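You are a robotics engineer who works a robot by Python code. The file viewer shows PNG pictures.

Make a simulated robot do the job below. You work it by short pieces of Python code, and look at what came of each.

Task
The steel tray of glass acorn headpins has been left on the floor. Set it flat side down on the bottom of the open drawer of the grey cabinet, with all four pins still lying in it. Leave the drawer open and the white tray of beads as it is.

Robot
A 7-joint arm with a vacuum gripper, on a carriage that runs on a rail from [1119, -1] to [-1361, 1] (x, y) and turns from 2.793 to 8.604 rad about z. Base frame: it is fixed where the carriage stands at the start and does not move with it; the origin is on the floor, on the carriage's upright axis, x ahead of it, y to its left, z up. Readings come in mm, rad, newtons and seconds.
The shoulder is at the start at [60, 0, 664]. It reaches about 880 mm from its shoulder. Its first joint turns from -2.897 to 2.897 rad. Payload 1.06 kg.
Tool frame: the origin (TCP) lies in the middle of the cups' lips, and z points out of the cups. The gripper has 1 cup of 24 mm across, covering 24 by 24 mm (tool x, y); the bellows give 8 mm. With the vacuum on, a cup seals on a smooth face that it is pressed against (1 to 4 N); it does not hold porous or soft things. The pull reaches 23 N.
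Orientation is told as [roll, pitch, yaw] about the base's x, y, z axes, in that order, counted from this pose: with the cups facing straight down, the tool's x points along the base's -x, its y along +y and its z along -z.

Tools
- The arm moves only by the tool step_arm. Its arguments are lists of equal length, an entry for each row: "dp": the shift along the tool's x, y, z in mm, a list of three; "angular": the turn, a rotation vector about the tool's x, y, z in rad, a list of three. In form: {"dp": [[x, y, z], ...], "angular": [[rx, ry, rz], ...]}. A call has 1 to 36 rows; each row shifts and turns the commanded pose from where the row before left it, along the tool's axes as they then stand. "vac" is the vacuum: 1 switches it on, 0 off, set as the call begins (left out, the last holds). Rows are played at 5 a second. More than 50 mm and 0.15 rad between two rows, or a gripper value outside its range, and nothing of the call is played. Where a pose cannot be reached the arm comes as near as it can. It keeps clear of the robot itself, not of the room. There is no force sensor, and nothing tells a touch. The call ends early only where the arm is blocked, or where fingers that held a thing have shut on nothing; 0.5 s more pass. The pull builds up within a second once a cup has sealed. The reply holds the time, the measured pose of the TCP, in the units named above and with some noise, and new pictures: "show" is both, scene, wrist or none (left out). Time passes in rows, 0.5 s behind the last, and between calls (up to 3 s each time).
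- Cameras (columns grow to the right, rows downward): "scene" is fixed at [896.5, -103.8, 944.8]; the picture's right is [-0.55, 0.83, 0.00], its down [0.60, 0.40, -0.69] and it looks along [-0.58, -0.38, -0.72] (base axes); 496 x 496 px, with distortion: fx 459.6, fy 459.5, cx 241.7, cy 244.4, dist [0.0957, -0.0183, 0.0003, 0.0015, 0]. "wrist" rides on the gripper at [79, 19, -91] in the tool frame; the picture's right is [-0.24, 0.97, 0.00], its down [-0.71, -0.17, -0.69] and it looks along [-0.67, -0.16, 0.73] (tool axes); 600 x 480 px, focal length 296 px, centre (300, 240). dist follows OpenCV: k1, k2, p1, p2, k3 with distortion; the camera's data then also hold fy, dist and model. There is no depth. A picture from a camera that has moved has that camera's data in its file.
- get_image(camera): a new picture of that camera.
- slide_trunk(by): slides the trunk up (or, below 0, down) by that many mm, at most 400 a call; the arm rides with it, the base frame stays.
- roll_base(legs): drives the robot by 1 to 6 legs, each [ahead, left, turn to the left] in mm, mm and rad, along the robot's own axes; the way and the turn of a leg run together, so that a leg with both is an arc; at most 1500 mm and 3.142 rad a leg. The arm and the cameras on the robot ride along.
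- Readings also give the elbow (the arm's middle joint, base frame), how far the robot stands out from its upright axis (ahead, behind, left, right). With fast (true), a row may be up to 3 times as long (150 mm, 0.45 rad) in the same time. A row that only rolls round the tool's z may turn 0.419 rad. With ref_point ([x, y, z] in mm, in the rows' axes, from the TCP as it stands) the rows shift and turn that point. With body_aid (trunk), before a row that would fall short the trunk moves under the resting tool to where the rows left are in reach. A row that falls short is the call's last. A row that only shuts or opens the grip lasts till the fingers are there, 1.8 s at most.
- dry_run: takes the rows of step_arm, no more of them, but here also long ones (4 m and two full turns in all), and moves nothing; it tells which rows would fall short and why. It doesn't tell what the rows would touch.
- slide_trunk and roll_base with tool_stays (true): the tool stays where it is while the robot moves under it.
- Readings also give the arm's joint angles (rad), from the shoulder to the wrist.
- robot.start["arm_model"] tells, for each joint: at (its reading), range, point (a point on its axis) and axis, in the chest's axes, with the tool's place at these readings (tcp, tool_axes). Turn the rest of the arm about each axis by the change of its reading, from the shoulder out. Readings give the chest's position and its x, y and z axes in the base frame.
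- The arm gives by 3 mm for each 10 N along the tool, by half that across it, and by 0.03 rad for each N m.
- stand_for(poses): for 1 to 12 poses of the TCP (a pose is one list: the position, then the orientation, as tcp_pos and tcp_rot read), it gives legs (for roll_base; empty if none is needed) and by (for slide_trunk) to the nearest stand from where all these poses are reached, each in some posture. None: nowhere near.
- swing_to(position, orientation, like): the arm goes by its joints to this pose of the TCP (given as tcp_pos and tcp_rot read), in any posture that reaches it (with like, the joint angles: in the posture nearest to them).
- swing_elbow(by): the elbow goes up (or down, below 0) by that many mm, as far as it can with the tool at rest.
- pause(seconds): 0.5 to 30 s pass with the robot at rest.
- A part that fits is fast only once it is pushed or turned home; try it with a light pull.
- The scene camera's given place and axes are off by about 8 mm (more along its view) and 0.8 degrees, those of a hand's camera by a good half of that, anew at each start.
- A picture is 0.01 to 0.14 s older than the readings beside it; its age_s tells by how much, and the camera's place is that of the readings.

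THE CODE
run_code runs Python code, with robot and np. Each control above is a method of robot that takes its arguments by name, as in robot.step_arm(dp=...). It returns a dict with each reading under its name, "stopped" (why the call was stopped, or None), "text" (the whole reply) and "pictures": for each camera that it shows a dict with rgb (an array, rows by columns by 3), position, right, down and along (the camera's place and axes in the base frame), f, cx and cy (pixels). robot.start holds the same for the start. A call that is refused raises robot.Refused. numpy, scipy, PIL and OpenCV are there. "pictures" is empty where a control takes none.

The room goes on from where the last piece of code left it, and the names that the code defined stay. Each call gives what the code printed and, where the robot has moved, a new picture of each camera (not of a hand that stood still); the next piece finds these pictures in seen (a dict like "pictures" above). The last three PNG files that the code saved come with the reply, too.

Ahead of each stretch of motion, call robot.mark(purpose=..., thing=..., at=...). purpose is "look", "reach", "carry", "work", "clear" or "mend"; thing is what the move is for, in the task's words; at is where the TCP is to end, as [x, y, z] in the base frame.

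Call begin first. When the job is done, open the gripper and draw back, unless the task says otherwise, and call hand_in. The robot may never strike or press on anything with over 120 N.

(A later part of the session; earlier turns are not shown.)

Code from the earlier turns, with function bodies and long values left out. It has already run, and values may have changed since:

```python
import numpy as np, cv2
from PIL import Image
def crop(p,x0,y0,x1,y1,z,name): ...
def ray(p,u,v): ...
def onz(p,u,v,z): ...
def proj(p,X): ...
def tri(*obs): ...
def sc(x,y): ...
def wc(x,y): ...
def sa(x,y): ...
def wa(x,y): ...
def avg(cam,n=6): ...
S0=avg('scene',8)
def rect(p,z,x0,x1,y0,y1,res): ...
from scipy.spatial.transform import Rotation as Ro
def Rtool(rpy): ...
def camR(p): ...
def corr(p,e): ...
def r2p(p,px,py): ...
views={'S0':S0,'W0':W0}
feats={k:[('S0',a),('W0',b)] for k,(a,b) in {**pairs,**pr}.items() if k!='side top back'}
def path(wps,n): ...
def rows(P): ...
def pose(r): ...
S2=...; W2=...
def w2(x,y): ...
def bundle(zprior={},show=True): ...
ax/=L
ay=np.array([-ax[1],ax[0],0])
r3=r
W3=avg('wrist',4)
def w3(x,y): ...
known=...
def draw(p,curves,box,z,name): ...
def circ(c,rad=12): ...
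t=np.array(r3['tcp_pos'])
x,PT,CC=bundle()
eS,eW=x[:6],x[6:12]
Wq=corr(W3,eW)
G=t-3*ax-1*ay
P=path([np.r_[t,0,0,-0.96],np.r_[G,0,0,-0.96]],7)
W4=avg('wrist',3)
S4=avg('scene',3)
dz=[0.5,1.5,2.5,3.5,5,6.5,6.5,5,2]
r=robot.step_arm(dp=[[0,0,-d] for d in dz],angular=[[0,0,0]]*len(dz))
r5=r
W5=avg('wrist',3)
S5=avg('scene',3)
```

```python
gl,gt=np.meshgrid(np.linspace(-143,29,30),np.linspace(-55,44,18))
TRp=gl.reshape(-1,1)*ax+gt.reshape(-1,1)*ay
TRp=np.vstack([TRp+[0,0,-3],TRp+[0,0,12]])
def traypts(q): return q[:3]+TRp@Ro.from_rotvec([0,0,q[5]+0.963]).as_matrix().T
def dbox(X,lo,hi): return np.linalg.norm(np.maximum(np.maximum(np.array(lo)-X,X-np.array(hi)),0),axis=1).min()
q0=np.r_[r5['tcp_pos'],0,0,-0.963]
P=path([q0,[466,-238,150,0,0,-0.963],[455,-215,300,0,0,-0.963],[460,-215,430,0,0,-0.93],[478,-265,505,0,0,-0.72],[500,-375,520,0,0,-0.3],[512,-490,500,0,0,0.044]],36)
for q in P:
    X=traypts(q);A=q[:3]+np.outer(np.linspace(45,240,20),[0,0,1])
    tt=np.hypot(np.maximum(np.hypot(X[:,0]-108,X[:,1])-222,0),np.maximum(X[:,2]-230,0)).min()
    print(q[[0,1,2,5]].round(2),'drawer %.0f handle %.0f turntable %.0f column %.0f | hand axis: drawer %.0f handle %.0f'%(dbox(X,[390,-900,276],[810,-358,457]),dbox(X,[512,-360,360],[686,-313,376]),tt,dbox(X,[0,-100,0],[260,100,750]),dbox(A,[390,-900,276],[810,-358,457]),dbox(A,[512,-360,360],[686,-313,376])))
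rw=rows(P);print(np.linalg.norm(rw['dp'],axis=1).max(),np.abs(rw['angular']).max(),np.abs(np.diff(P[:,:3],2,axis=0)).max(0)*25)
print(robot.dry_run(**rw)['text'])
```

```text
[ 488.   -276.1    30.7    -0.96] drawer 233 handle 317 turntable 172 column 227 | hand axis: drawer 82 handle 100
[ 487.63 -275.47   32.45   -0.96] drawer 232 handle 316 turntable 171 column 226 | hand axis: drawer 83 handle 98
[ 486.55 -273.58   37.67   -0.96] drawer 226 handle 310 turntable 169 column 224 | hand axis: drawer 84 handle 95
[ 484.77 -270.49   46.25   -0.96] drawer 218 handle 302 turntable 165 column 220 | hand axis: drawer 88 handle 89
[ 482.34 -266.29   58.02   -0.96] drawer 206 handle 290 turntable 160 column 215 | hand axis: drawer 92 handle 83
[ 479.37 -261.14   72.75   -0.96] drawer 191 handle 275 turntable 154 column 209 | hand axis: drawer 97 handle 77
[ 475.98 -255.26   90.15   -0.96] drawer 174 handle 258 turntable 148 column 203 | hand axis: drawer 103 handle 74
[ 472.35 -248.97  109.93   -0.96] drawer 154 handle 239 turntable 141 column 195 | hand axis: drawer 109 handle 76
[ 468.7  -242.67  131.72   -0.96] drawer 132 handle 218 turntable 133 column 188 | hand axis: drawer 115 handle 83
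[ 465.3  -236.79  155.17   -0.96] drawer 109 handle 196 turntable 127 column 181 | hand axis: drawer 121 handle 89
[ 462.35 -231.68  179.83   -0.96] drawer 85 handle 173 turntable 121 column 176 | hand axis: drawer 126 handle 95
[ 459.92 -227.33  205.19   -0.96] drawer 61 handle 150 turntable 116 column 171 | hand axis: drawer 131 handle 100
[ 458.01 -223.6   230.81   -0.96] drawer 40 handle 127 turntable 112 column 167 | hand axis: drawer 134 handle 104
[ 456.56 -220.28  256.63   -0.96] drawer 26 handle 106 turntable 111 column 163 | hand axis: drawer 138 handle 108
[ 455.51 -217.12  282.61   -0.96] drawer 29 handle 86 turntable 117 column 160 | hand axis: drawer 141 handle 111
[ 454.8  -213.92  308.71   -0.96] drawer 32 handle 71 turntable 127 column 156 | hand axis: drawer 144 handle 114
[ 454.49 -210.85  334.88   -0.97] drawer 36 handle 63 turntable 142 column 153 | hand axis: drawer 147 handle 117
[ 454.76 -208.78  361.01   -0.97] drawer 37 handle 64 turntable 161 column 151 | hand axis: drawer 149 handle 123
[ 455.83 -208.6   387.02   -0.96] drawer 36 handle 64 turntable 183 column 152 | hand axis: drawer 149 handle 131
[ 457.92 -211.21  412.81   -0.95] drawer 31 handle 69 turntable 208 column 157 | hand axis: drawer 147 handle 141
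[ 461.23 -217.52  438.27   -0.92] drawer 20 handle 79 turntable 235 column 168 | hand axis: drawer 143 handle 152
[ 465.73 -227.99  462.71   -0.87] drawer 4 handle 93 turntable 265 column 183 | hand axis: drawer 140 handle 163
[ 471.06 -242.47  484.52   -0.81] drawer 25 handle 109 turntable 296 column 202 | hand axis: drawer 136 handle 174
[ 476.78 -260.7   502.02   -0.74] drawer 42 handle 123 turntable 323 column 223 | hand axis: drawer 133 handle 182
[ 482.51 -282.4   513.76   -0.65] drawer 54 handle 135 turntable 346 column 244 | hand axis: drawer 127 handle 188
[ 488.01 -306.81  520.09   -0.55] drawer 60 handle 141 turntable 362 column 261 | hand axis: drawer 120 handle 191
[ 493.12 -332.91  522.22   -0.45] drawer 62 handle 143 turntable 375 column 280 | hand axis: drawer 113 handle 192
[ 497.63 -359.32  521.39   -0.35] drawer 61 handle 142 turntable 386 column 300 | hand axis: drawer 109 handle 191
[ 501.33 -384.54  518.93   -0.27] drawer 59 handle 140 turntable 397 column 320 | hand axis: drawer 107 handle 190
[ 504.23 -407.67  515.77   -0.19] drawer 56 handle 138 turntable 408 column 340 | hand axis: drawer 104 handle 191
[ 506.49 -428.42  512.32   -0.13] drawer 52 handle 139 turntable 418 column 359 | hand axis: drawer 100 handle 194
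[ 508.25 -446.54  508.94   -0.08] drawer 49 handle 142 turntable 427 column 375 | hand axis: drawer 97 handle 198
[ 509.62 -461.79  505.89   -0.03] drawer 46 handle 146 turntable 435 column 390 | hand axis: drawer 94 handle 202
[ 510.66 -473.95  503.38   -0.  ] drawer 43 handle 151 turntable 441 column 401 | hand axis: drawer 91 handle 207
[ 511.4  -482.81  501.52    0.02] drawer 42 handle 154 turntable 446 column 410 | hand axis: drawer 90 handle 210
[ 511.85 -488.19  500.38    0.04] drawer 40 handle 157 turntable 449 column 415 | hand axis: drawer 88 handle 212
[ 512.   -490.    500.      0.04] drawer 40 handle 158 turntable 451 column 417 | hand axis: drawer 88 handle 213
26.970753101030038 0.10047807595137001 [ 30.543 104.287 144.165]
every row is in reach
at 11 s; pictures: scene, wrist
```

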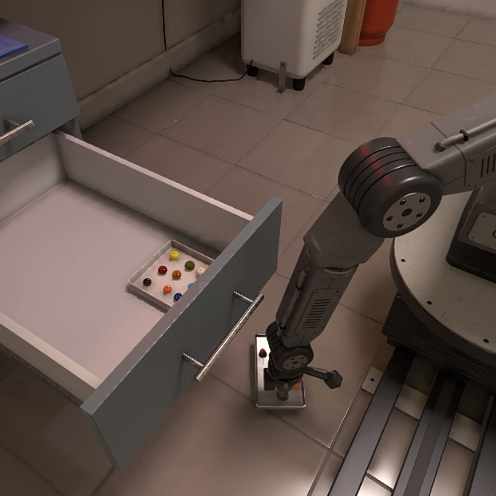

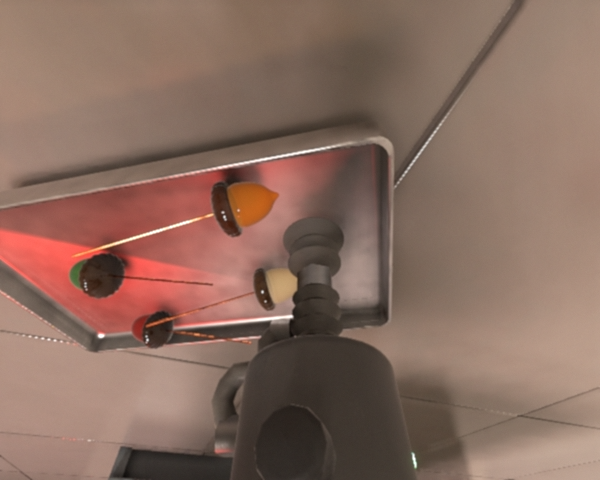

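```python
P=path([q0,[462,-230,150,0,0,-0.963],[448,-197,300,0,0,-0.963],[452,-198,440,0,0,-0.96],[470,-250,522,0,0,-0.78],[497,-370,532,0,0,-0.33],[512,-490,500,0,0,0.044]],36)
cl=np.array([[dbox(traypts(q),[390,-900,276],[810,-358,457]),dbox(traypts(q),[512,-360,360],[686,-313,376]),dbox(traypts(q),[0,-100,0],[260,100,750])] for q in P])
print(cl[:,0].round(),cl.min(0))
rw=rows(P);d=robot.dry_run(**rw)['text'];print(d,np.abs(rw['angular']).max())
assert 'every row' in d and cl.min()>36 and np.abs(rw['angular']).max()<0.15
r=robot.step_arm(**rw);print(r['text']);r6=r
W6=avg('wrist',4);S6=avg('scene',3)
crop(W6,0,0,600,480,2,'a.png')
```

```text
[233. 232. 226. 217. 205. 190. 172. 152. 130. 107.  84.  62.  47.  44.  49.  53.  57.  58.  57.  51.  39.  31.  44.  62.  72.  77.  78.  75.  70.
  64.  59.  54.  49.  45.  42.  41.  40.] [ 30.835  82.581 130.61 ]
every row is in reach 0.10571689124346878
Traceback (most recent call last):
  File "code15", line 6, in <module>
    assert 'every row' in d and cl.min()>36 and np.abs(rw['angular']).max()<0.15
           ^^^^^^^^^^^^^^^^^^^^^^^^^^^^^^^^^^^^^^^^^^^^^^^^^^^^^^^^^^^^^^^^^^^^^
AssertionError
at 11 s; pictures: scene, wrist
```

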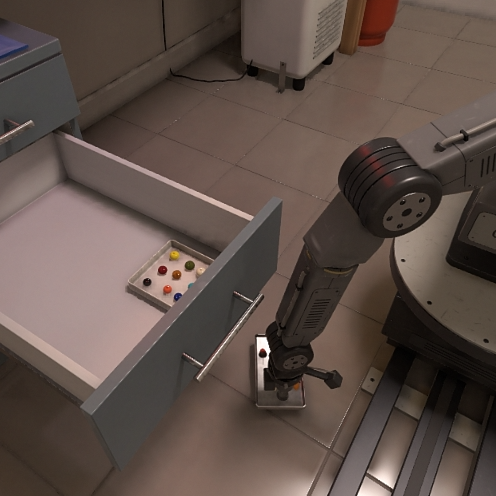

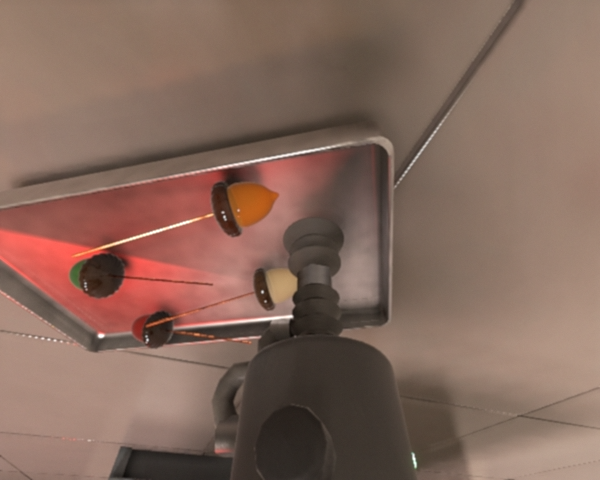

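```python
P=path([q0,[462,-230,150,0,0,-0.963],[448,-197,300,0,0,-0.963],[452,-198,455,0,0,-0.96],[470,-250,526,0,0,-0.78],[497,-370,532,0,0,-0.33],[512,-490,500,0,0,0.044]],36)
cl=np.array([[dbox(traypts(q),[390,-900,276],[810,-358,457]),dbox(traypts(q),[512,-360,360],[686,-313,376]),dbox(traypts(q),[0,-100,0],[260,100,750])] for q in P])
print(cl[:,0].round(),cl.min(0))
rw=rows(P);d=robot.dry_run(**rw)['text'];print(d,np.abs(rw['angular']).max())
assert 'every row' in d and cl.min()>33 and np.abs(rw['angular']).max()<0.15
r=robot.step_arm(**rw);print(r['text']);r6=r
W6=avg('wrist',4);S6=avg('scene',3)
crop(W6,0,0,600,480,2,'a.png')
```

```text
[233. 231. 226. 217. 205. 190. 172. 151. 129. 106.  83.  61.  46.  44.  49.  54.  59.  62.  61.  56.  44.  36.  47.  65.  75.  79.  79.  75.  70.
  64.  59.  53.  49.  45.  42.  41.  40.] [ 36.316  84.135 127.543]
every row is in reach 0.10619944233345559
time_s: 18.9
tcp_pos: [510.8, -492.4, 497.7]
tcp_rot: [0.004, 0.001, 0.038]
joint angles: [1.011, 0.899, 0.08, 1.213, -0.07, 1.038, -0.963]
elbow: [322.7, -239.7, 841.8]
joints allow a turn about the tool's z of: [4.538, -2.443]
trunk travel left (down, up): [-71.0, 519.0]
robot x, y, heading: [109.2, 2.3, 0.0]
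stands out: [1221.0, 1679.0, 220.0, 549.0]
chest position: [107.9, 0.3, 664.1]
chest axes: [[1.0, 0.0014, -0.0001], [-0.0014, 1.0, 0.0001], [0.0001, -0.0001, 1.0]]
at 19 s; pictures: scene, wrist, a.png
```

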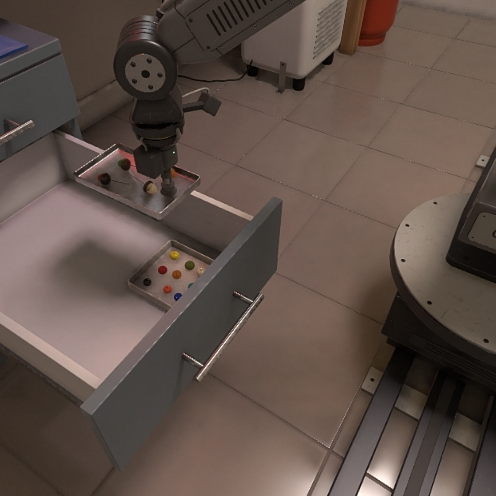

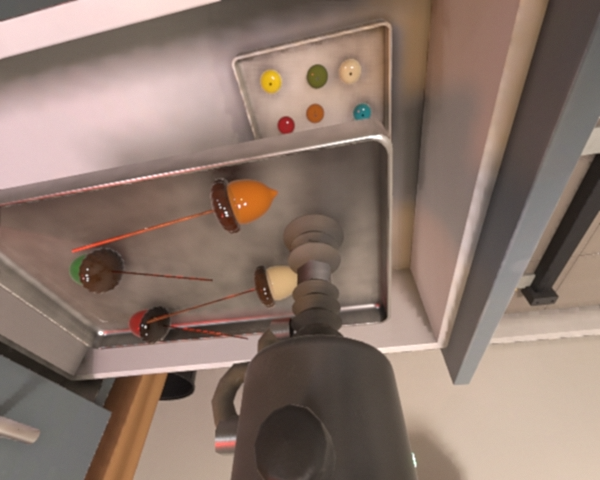

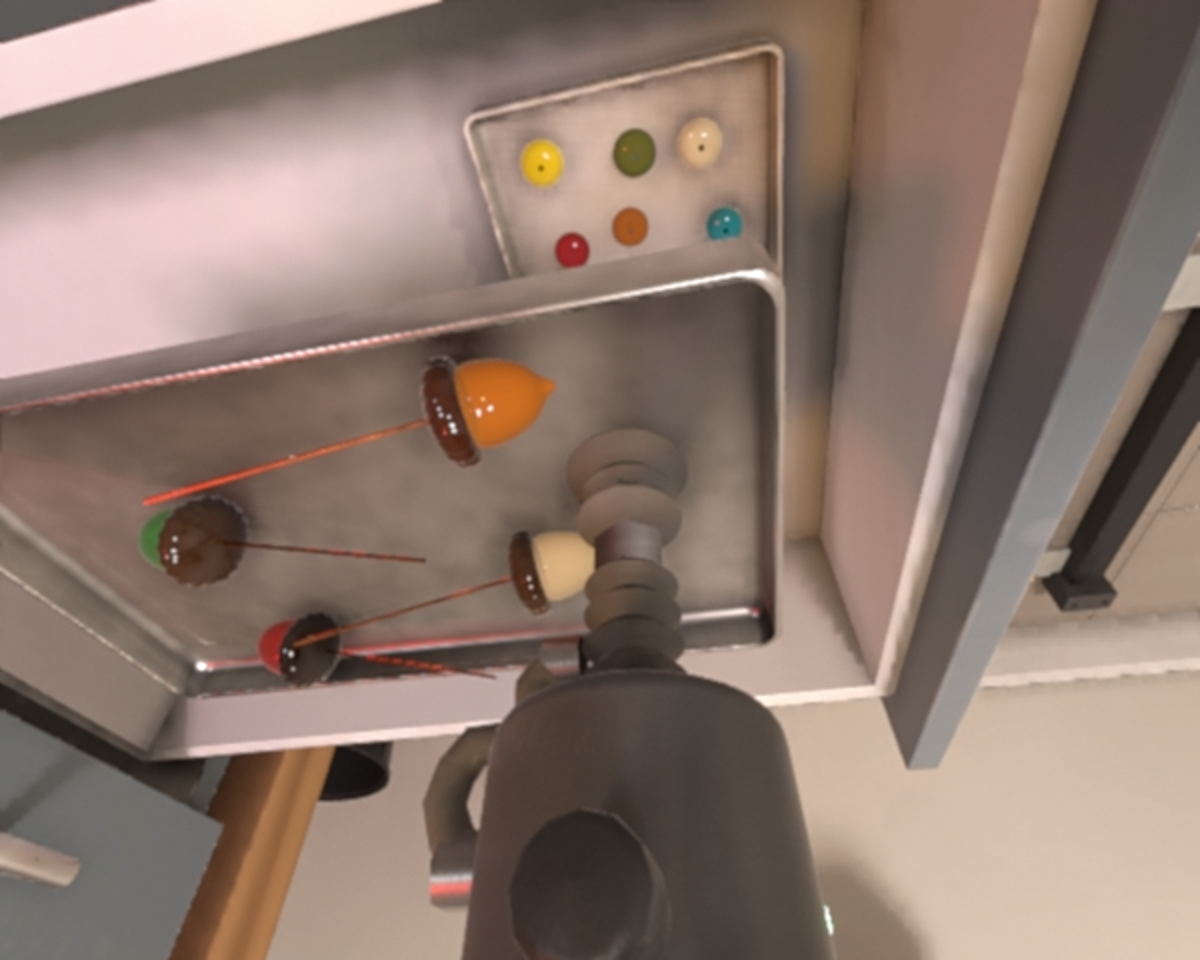

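```python
crop(S2,120,230,220,320,10,'a.png')
def w6(x,y): return (x/2-.5,y/2-.5)
views['W6']=W6
feats['yellow']=[('S0',sa(524,466)),('W6',w6(542,163))]
feats['olive']=[('S0',sa(569,495)),('W6',w6(634,152))]
feats['bred']=[('S0',sa(487,510)),('W6',w6(572,250))]
feats['borange']=[('S0',sa(530,523)),('W6',w6(630,227))]
feats['wcorner']=[('S0',sa(515,421)),('W6',w6(467,120))]
feats['front top outer far'].append(('W6',w6(940,768)))
feats['far in top']=[('S0',sa(305,847)),('W6',w6(890,684))]
known.append(('W6',w3(641,526),np.array(r6['tcp_pos'])))
x,PT,CC=bundle();eS,eW=x[:6],x[6:12];print(x[16:40].reshape(4,6))
for z in (295,300,305,310): print(z,onz(CC['W6'],*w6(820,537),z),onz(CC['W6'],*w6(861,0),z),onz(CC['S0'],*sa(205,238),z),'white corner foot',onz(CC['S0'],*sa(386,566),z))
for z in (420,425): print(z,onz(CC['W6'],*w6(875,684),z),onz(CC['W6'],*w6(1039,0),z),onz(CC['W6'],*w6(440,0),z),onz(CC['W6'],*w6(0,118),z),onz(CC['W6'],*w6(150,753),z))
```

```text
k S0 [ 0.303 -0.303]
k W0 [-3.611  1.561]
k S0 [0.127 0.195]
k W2 [2.674 1.98 ]
k W3 [3.581 0.553]
k S0 [ 0.096 -0.938]
k W6 [-4.642 -0.48 ]
TL [ 399.3 -395.6   14.2] [ 0.   0.  -0.3  1.4 -0.2 -0.4]
TR [ 345.8 -314.3   10.2] [-0.   0.8  0.3 -0.1 -0.3  0.2]
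BR [ 488.4 -223.     8.8] [-0.4  0.3  1.6  0.1  0.4 -0.1 -0.2  0.1]
BL [ 541.6 -305.8   11.9] [-0.2 -0.9  0.1  1.7  0.1  0.1 -0.  -0.3]
red [ 430.9 -357.8    9.9] [ 0.1 -0.1 -0.  -0.2  0.1  0.1]
green [ 406.8 -320.7   10.6] [ 0.1 -0.1 -0.1 -0.1  0.1  0.1]
cream [ 480.2 -299.4   10.5] [-0.  -0.1 -0.  -0.1  0.1  0. ]
amber [ 456.3 -262.5   11.5] [ 0.  -0.3  0.  -0.1 -0.1  0.2  0.1 -0.1]
front top outer near [ 391.6 -361.6  455.3] [-0.3 -0.1  0.2 -0.1]
front top inner near [ 392.1 -376.2  454.1] [ 0.1  0.  -0.1  0. ]
front bot outer near [ 393.3 -360.9  279.8] [-0.4 -0.1  0.3 -0.2]
front top outer far [ 807.1 -360.   454. ] [-0.8 -0.2  0.2  0.1  0.4 -0.6]
handle end near [ 513.9 -321.3  367. ] [ 0.  0. -0.  0.]
handle end far [ 683.1 -319.   371.7] [-0.  -0.   0.1 -0. ]
upper handle end [ 517.9 -768.5  518.6] [ 0.1  0.2 -0.1  0.2]
bolt [ 341.9 -136.9   10.8] [ 0.1 -0.  -0.1  0. ]
ambertip [ 467.  -255.9    7.4] [-0.1 -0.4 -0.2 -0.   0.2 -0. ]
creamtip [ 491.3 -293.2    7.2] [-0.3 -0.3  0.2 -0.2]
yellow [ 494.9 -518.   322.7] [-0.2 -0.   0.1 -0.1]
olive [ 498.3 -480.6  322.6] [-0. -0.  0. -0.]
bred [ 532.7 -514.5  321. ] [ 0.1  0.  -0.1  0. ]
borange [ 527.4 -487.   321.9] [-0.1 -0.   0.  -0. ]
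wcorner [ 473.3 -541.1  329.9] [-0. -0.  0. -0.]
far in top [ 762.7 -384.3  425.5] [ 8.2  0.3 -0.9  0.7]
[  -1.869   -1.311    3.081   -0.008    0.001    0.004   -4.999   -1.434    0.814   -0.001   -0.004   -0.006  187.586 -152.223  332.849    0.004]
[[-0.16  -0.214 -0.28  -0.    -0.    -0.001]
 [ 0.25   0.101 -0.146 -0.     0.     0.   ]
 [-0.084 -1.467  0.41   0.001 -0.    -0.   ]
 [-0.157 -0.053  0.091  0.    -0.     0.   ]]
295 [ 787.049 -386.012  295.   ] [ 470.396 -386.918  295.   ] [ 427.651 -874.66   295.   ] white corner foot [ 583.252 -553.575  295.   ]
300 [ 780.953 -387.617  300.   ] [ 469.715 -388.508  300.   ] [ 431.254 -868.741  300.   ] white corner foot [ 585.656 -550.132  300.   ]
305 [ 774.857 -389.222  305.   ] [ 469.033 -390.097  305.   ] [ 434.857 -862.823  305.   ] white corner foot [ 588.059 -546.689  305.   ]
310 [ 768.76  -390.826  310.   ] [ 468.351 -391.686  310.   ] [ 438.46  -856.904  310.   ] white corner foot [ 590.462 -543.246  310.   ]
420 [ 770.809 -388.705  420.   ] [ 460.99  -388.333  420.   ] [ 435.245 -517.493  420.   ] [ 435.394 -632.713  420.   ] [ 776.383 -865.49   420.   ]
425 [ 760.646 -391.427  425.   ] [ 460.08  -391.067  425.   ] [ 435.104 -516.369  425.   ] [ 435.248 -628.147  425.   ] [ 766.053 -853.972  425.   ]
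at 19 s; pictures: a.png
```

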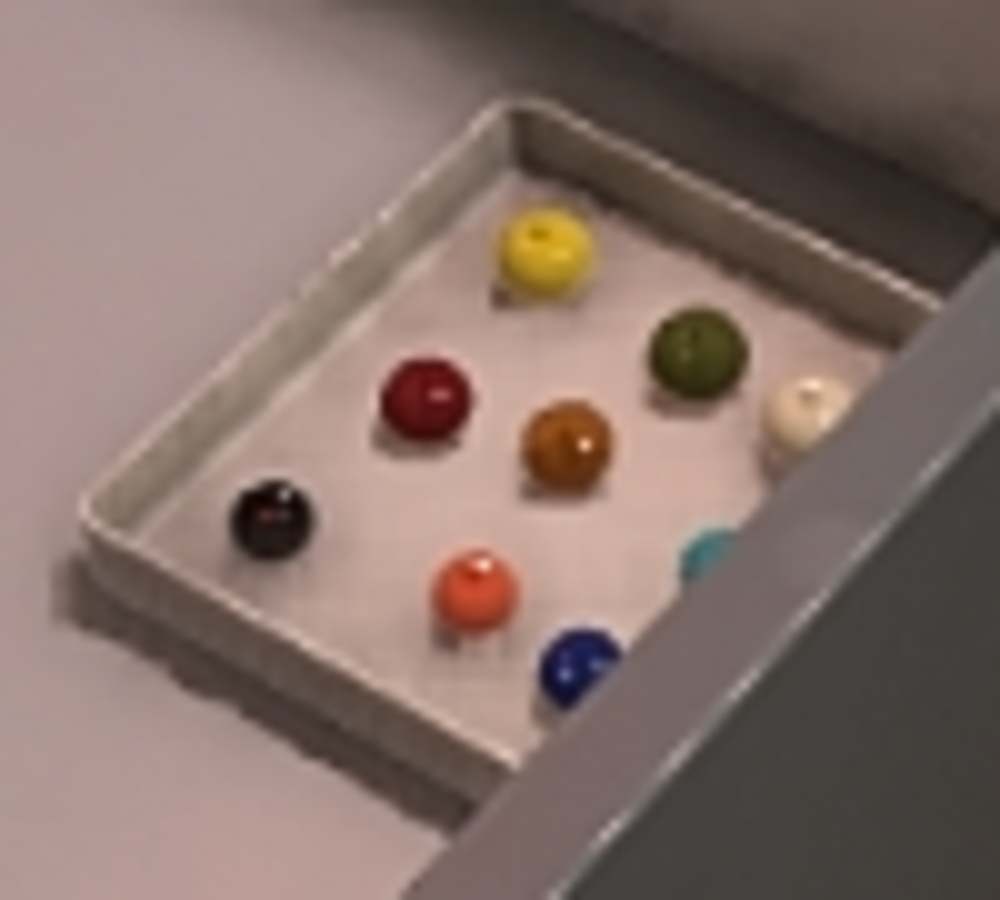

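```python
robot.mark(purpose="carry",thing="steel tray of glass acorn headpins",at=[675.,-495.,310.])
r=robot.roll_base(legs=[[150,0,0]],tool_stays=True);print(r['text']);r7=r
W7=avg('wrist',2)
P=path([np.r_[r7['tcp_pos'],0,0,r7['tcp_rot'][2]],[605,-494,478,0,0,0.044],[664,-495,415,0,0,0.044],[675,-495,340,0,0,0.044]],18)
print(P[:,:3].round());print(robot.dry_run(**rows(P))['text'])
```

```text
time_s: 22.4
tcp_pos: [508.4, -490.0, 499.0]
tcp_rot: [0.005, -0.001, 0.043]
joint angles: [1.25, 0.695, 0.066, 1.59, -0.052, 0.864, -1.203]
elbow: [392.6, -228.0, 896.7]
trunk travel left (down, up): [-71.0, 519.0]
robot x, y, heading: [256.9, -1.6, 0.006]
stands out: [1075.0, 1827.0, 220.0, 548.0]
chest position: [256.2, -0.4, 664.5]
chest axes: [[1.0, 0.0046, 0.0], [-0.0046, 1.0, 0.0001], [0.0, -0.0001, 1.0]]
[[ 508. -490.  499.]
 [ 511. -490.  499.]
 [ 519. -491.  498.]
 [ 532. -491.  497.]
 [ 547. -492.  495.]
 [ 565. -493.  492.]
 [ 583. -493.  487.]
 [ 600. -494.  480.]
 [ 616. -494.  471.]
 [ 631. -495.  460.]
 [ 645. -495.  446.]
 [ 656. -495.  431.]
 [ 664. -495.  414.]
 [ 670. -495.  397.]
 [ 673. -495.  379.]
 [ 674. -495.  363.]
 [ 675. -495.  351.]
 [ 675. -495.  343.]
 [ 675. -495.  340.]]
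every row is in reach
at 22 s; pictures: scene, wrist
```

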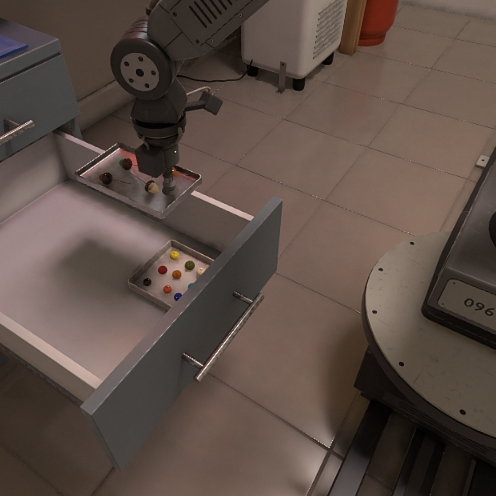

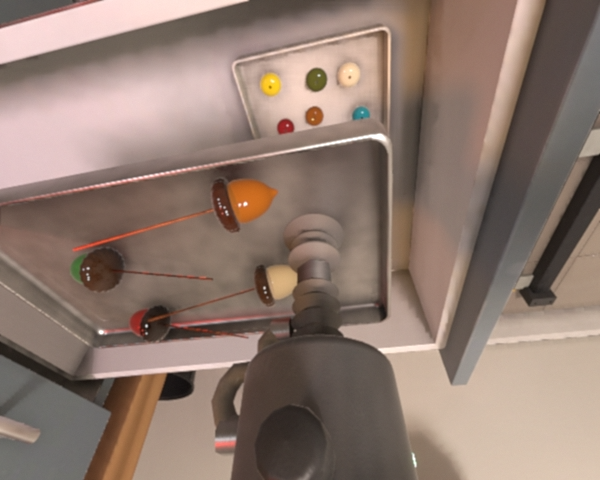

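```python
r=robot.step_arm(**rows(P));print(r['text']);r8=r
W8=avg('wrist',3);S8=avg('scene',3)
crop(S8,0,170,230,400,4,'a.png');crop(W8,0,0,600,480,2,'b.png')
```

```text
time_s: 26.3
tcp_pos: [675.0, -495.2, 339.7]
tcp_rot: [0.003, -0.001, 0.043]
joint angles: [0.977, 1.243, 0.056, 1.04, -0.066, 0.864, -0.953]
elbow: [500.6, -267.9, 738.0]
joints allow a turn about the tool's z of: [4.363, -2.443]
trunk travel left (down, up): [-71.0, 519.0]
robot x, y, heading: [257.0, -1.6, 0.006]
stands out: [1074.0, 1827.0, 220.0, 556.0]
chest position: [256.3, -0.4, 664.5]
chest axes: [[1.0, 0.0046, -0.0001], [-0.0046, 1.0, 0.0001], [0.0001, -0.0001, 1.0]]
at 26 s; pictures: scene, wrist, a.png, b.png
```

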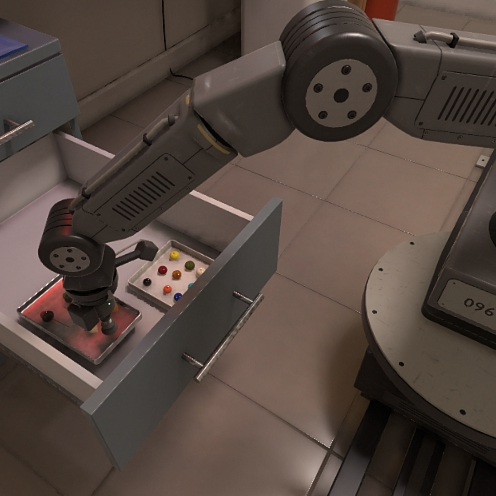

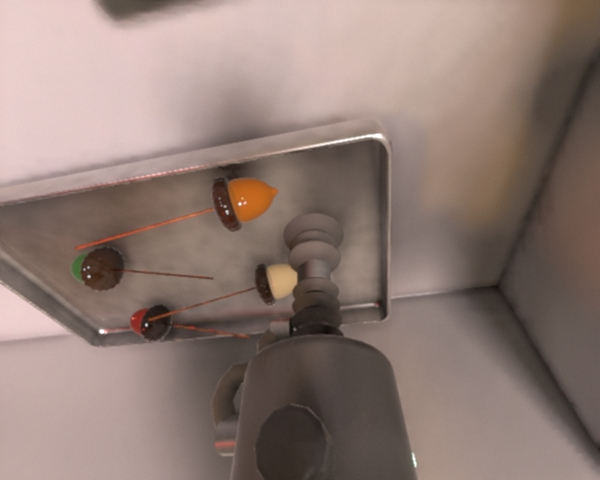

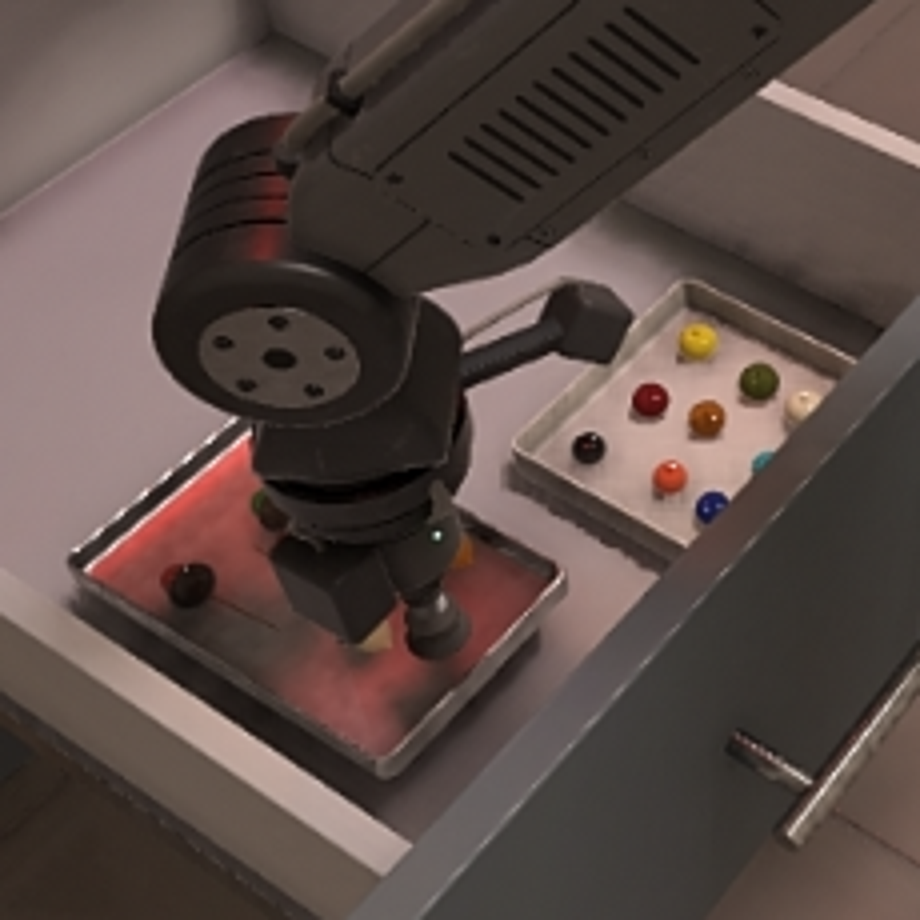

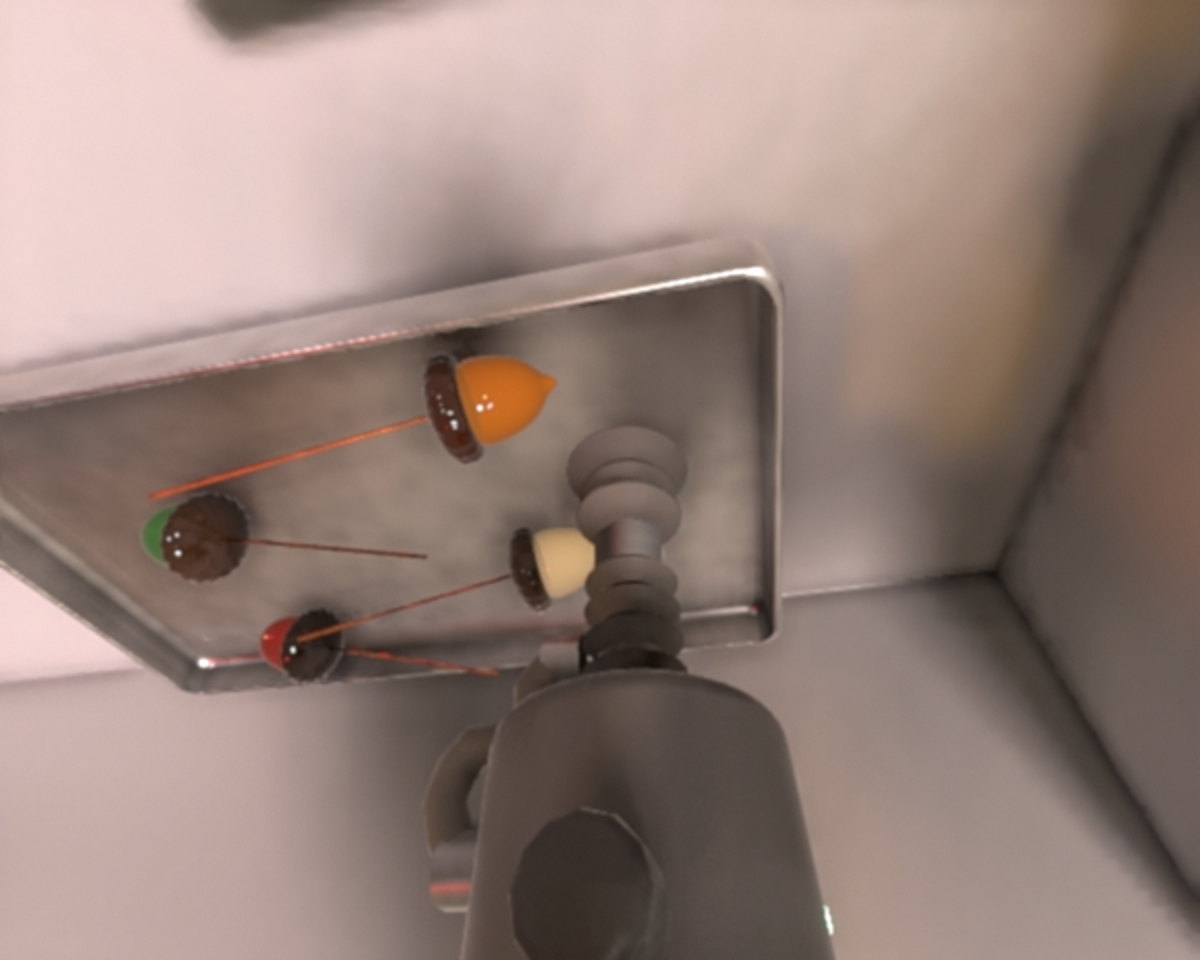

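```python
W8c=corr(W8,eW)
print(tri((CC['W6'],*w6(820,537)),(W8c,*w6(997,572))))
print(tri((corr(W7,eW),408.5,269),(W8c,*w6(997,572))))
for z in (304,308,312): print(z,onz(W8c,*w6(997,572),z),onz(W8c,*w6(0,685),z),onz(W8c,*w6(1190,110),z))
print(proj(W8c,np.array(r8['tcp_pos'])),W8['position'])
```

```text
(array([ 764.6, -391.4,  312.2]), [1.0, 1.0])
(array([ 771.5, -387.6,  307.4]), [0.9, 0.9])
304 [ 775.058 -385.035  304.   ] [ 776.249 -784.059  304.   ] [ 637.747 -385.222  304.   ]
308 [ 769.214 -388.257  308.   ] [ 770.368 -774.471  308.   ] [ 636.312 -388.438  308.   ]
312 [ 763.371 -391.479  312.   ] [ 764.486 -764.882  312.   ] [ 634.877 -391.654  312.   ]
[[315.324 237.723]] [ 594.5 -480.6  430.2]
at 26 s; pictures: none, as the robot has not moved
```

```python
dz=[2,5,6.5,6,4.5,3,2,1.2,0.6]
r=robot.step_arm(dp=[[0,0,d] for d in dz],angular=[[0,0,0]]*len(dz));print(sum(dz),r['text']);r9=r
W9=avg('wrist',3);S9=avg('scene',3)
crop(S9,0,170,230,400,4,'a.png');crop(W9,0,0,600,480,2,'b.png')
```

```text
30.8 time_s: 28.1
tcp_pos: [675.5, -494.5, 314.5]
tcp_rot: [-0.001, -0.002, 0.041]
joint angles: [0.976, 1.302, 0.054, 1.002, -0.068, 0.838, -0.953]
elbow: [504.1, -269.0, 719.4]
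joints allow a turn about the tool's z of: [4.363, -2.269]
trunk travel left (down, up): [-71.0, 519.0]
robot x, y, heading: [257.0, -1.6, 0.006]
stands out: [1074.0, 1827.0, 221.0, 555.0]
chest position: [255.9, -0.0, 664.7]
chest axes: [[1.0, 0.0046, 0.0006], [-0.0046, 1.0, -0.0007], [-0.0006, 0.0007, 1.0]]
at 28 s; pictures: scene, wrist, a.png, b.png
```

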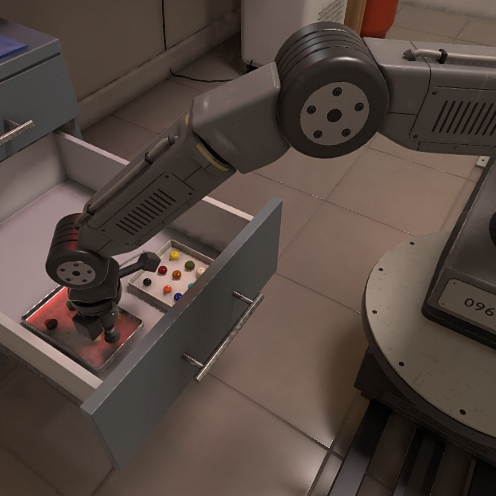

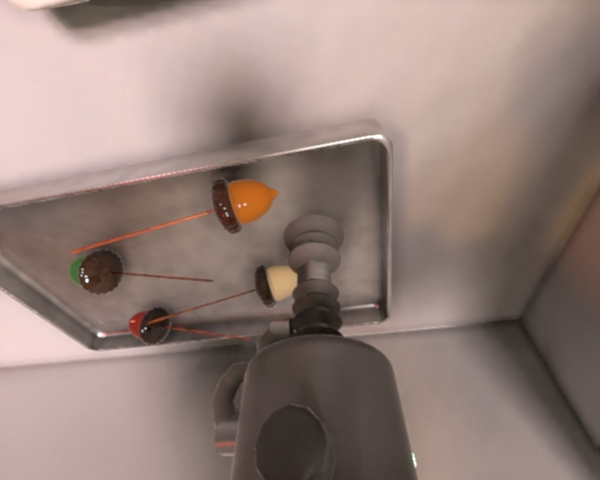

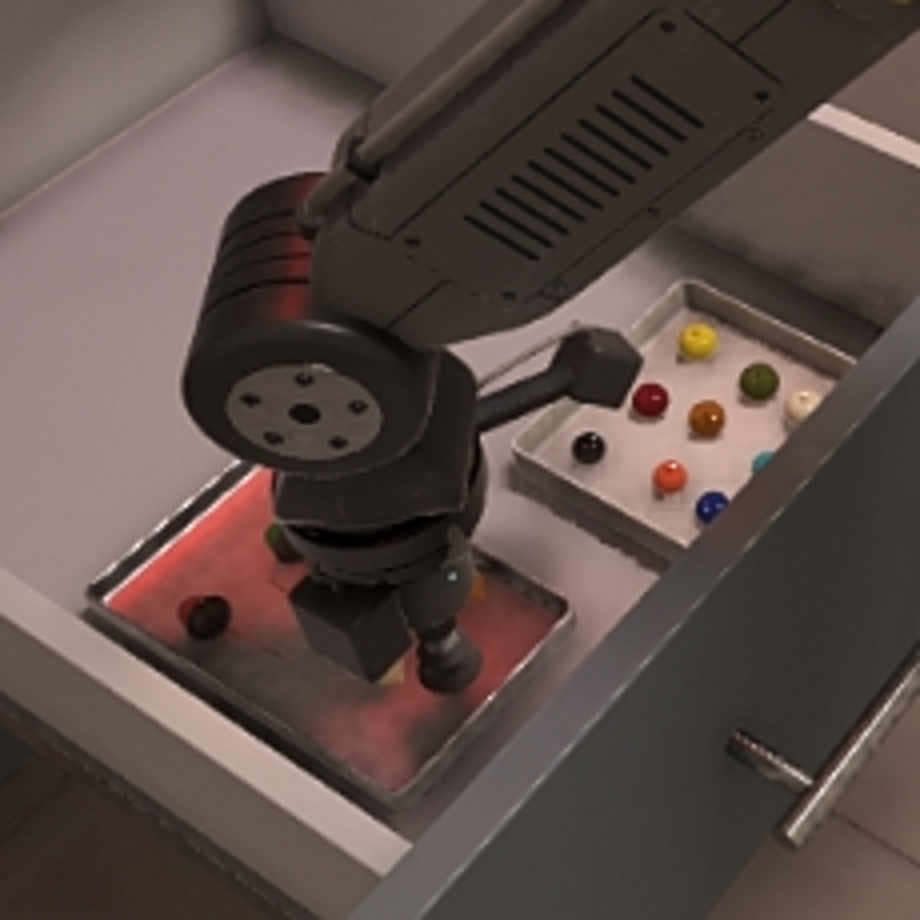

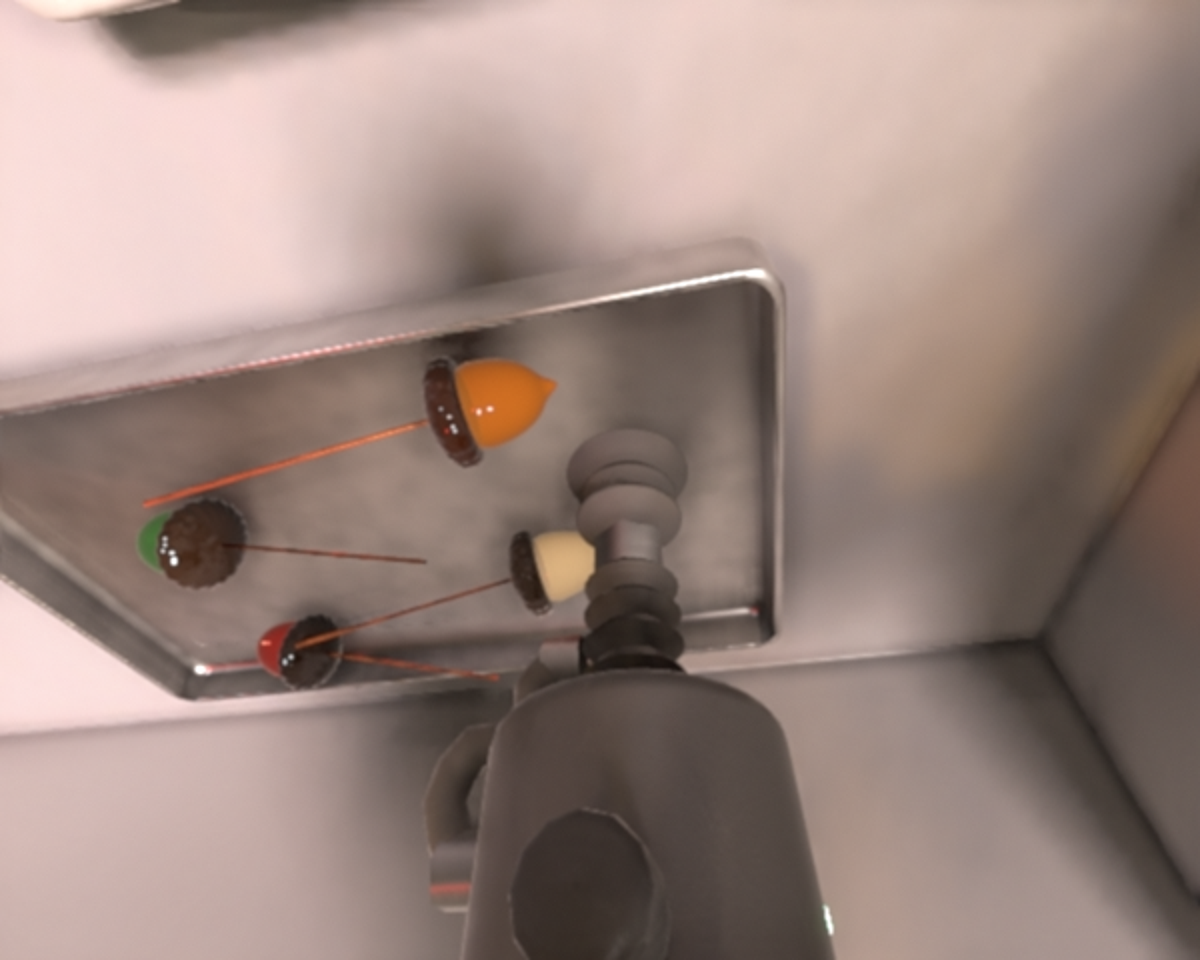

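```python
robot.mark(purpose="clear",thing="steel tray of glass acorn headpins",at=[640.,-450.,560.])
dz=[0.3,0.6,0.8,0.8,1,1,2,4,5,3]
r=robot.step_arm(dp=[[0,0,-d] for d in dz],angular=[[0,0,0]]*len(dz),vac=0);print(r['text']);r10=r
S10=avg('scene',3)
crop(S10,0,170,230,400,4,'a.png')
```

```text
time_s: 30.9
tcp_pos: [675.0, -494.8, 327.4]
tcp_rot: [0.007, 0.003, 0.043]
joint angles: [0.974, 1.271, 0.054, 1.025, -0.066, 0.855, -0.951]
elbow: [498.1, -267.9, 725.0]
joints allow a turn about the tool's z of: [4.363, -2.443]
trunk travel left (down, up): [-71.0, 519.0]
robot x, y, heading: [257.0, -1.6, 0.006]
stands out: [1074.0, 1827.0, 220.0, 555.0]
chest position: [256.2, -0.4, 664.5]
chest axes: [[1.0, 0.0046, 0.0], [-0.0046, 1.0, 0.0], [0.0, 0.0, 1.0]]
at 31 s; pictures: scene, wrist, a.png
```

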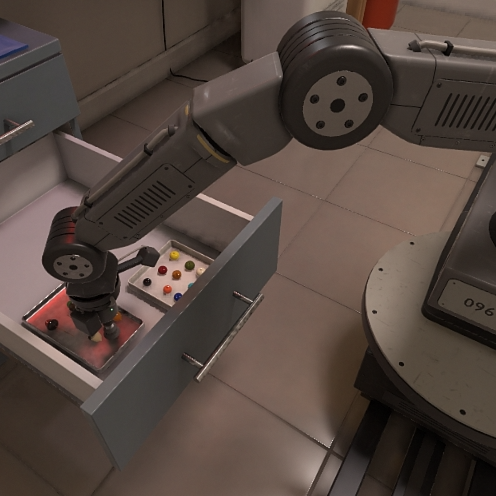

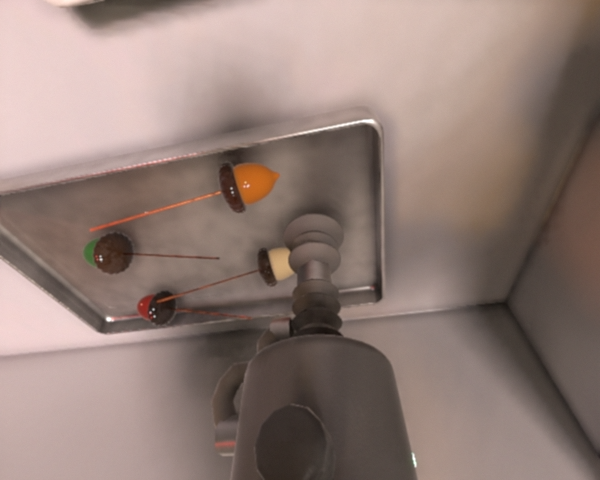

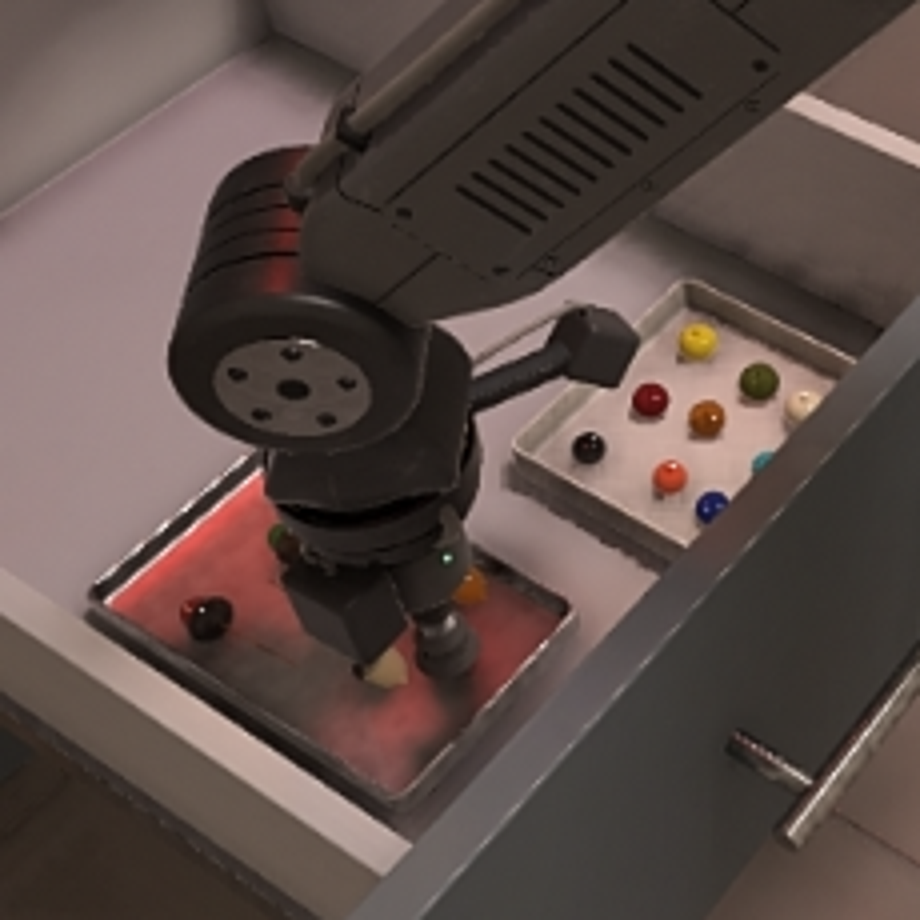

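```python
P=path([np.r_[r10['tcp_pos'],0,0,0.044],[670,-489,430,0,0,0.044],[640,-450,560,0,0,0.044]],10)
r=robot.step_arm(**rows(P));print(r['text'])
SF=avg('scene',3);WF=avg('wrist',3)
Image.fromarray(np.hstack([S0['rgb'][170:480,:300],SF['rgb'][170:480,:300]])).resize((1500,775),Image.BICUBIC).save('a.png')
crop(WF,100,40,380,260,4,'b.png')
```

```text
time_s: 33.3
tcp_pos: [640.0, -449.9, 559.9]
tcp_rot: [0.005, 0.002, 0.042]
joint angles: [0.997, 0.679, 0.066, 1.415, -0.045, 1.054, -0.96]
elbow: [446.8, -197.3, 898.0]
joints allow a turn about the tool's z of: [4.538, -2.618]
trunk travel left (down, up): [-71.0, 519.0]
robot x, y, heading: [257.0, -1.6, 0.006]
stands out: [1074.0, 1827.0, 220.0, 509.0]
chest position: [256.3, -0.4, 664.5]
chest axes: [[1.0, 0.0046, -0.0001], [-0.0046, 1.0, 0.0], [0.0001, 0.0, 1.0]]
at 33 s; pictures: scene, wrist, a.png, b.png
```

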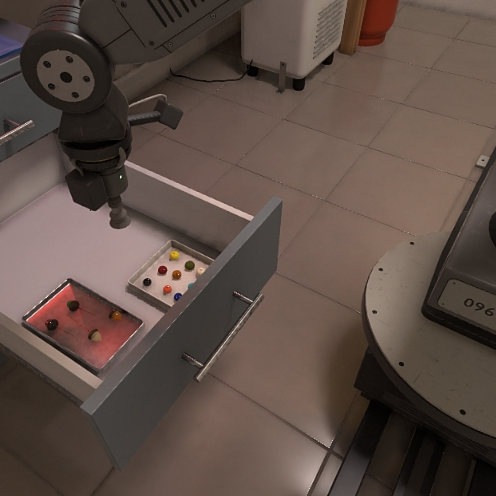

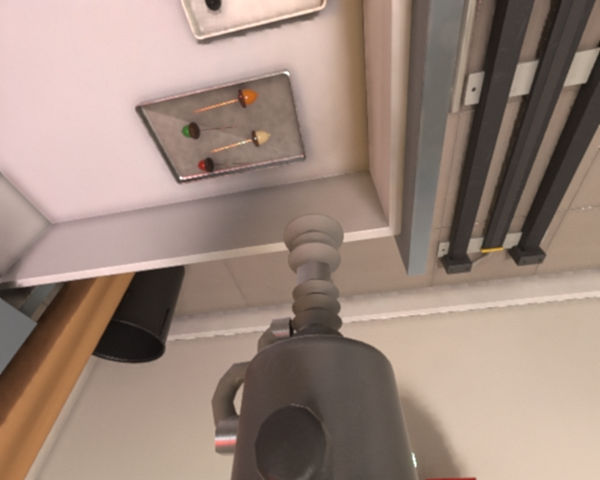

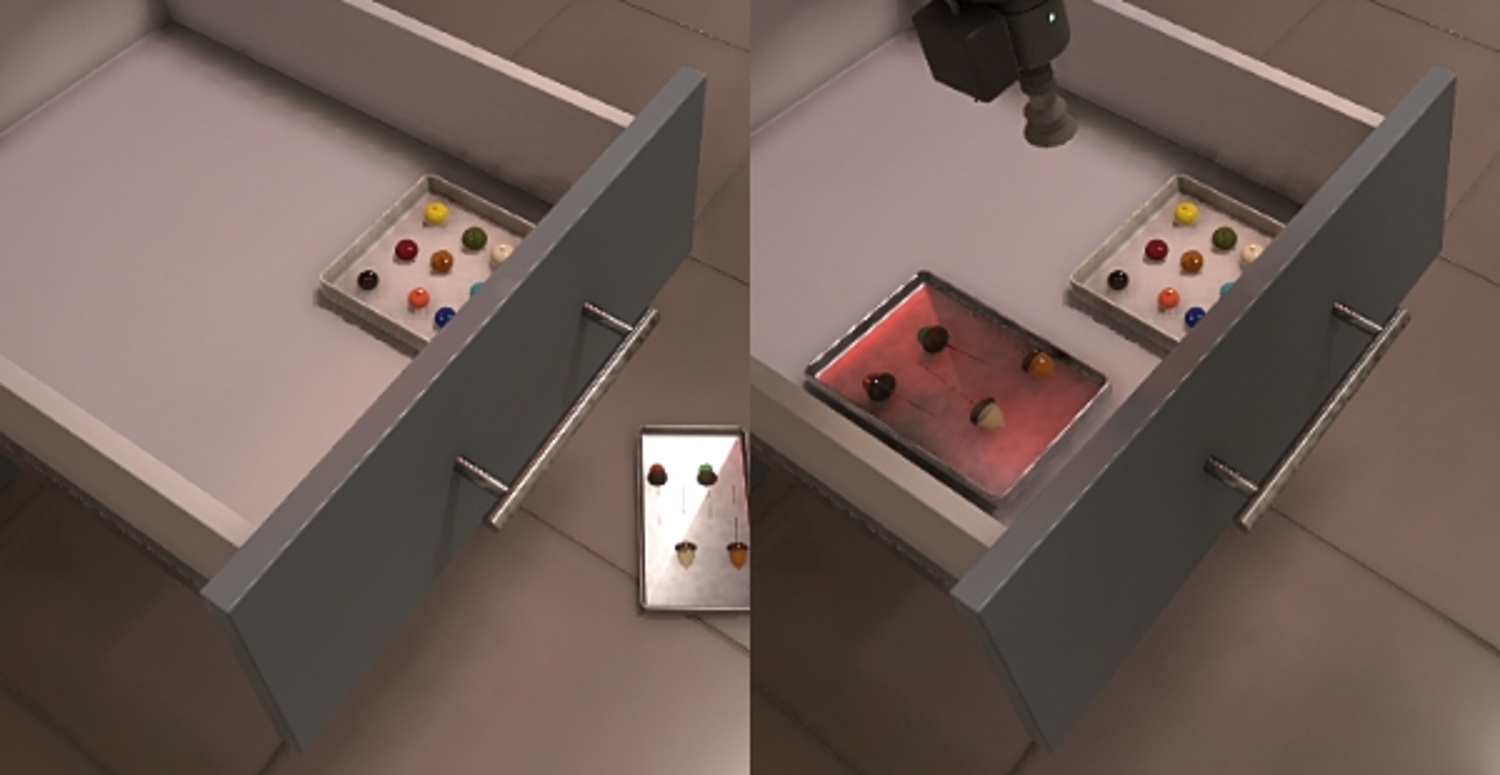

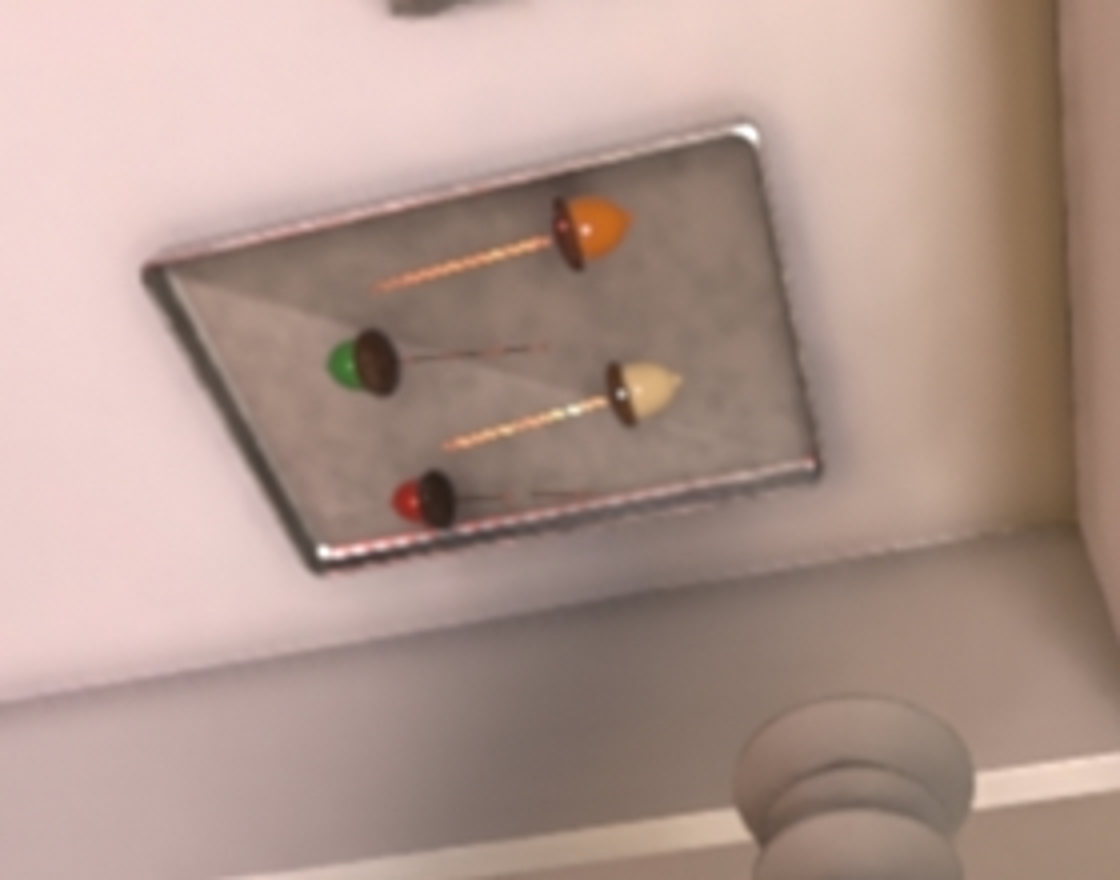

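Request:
hand_in()

```text
Handed in.
```

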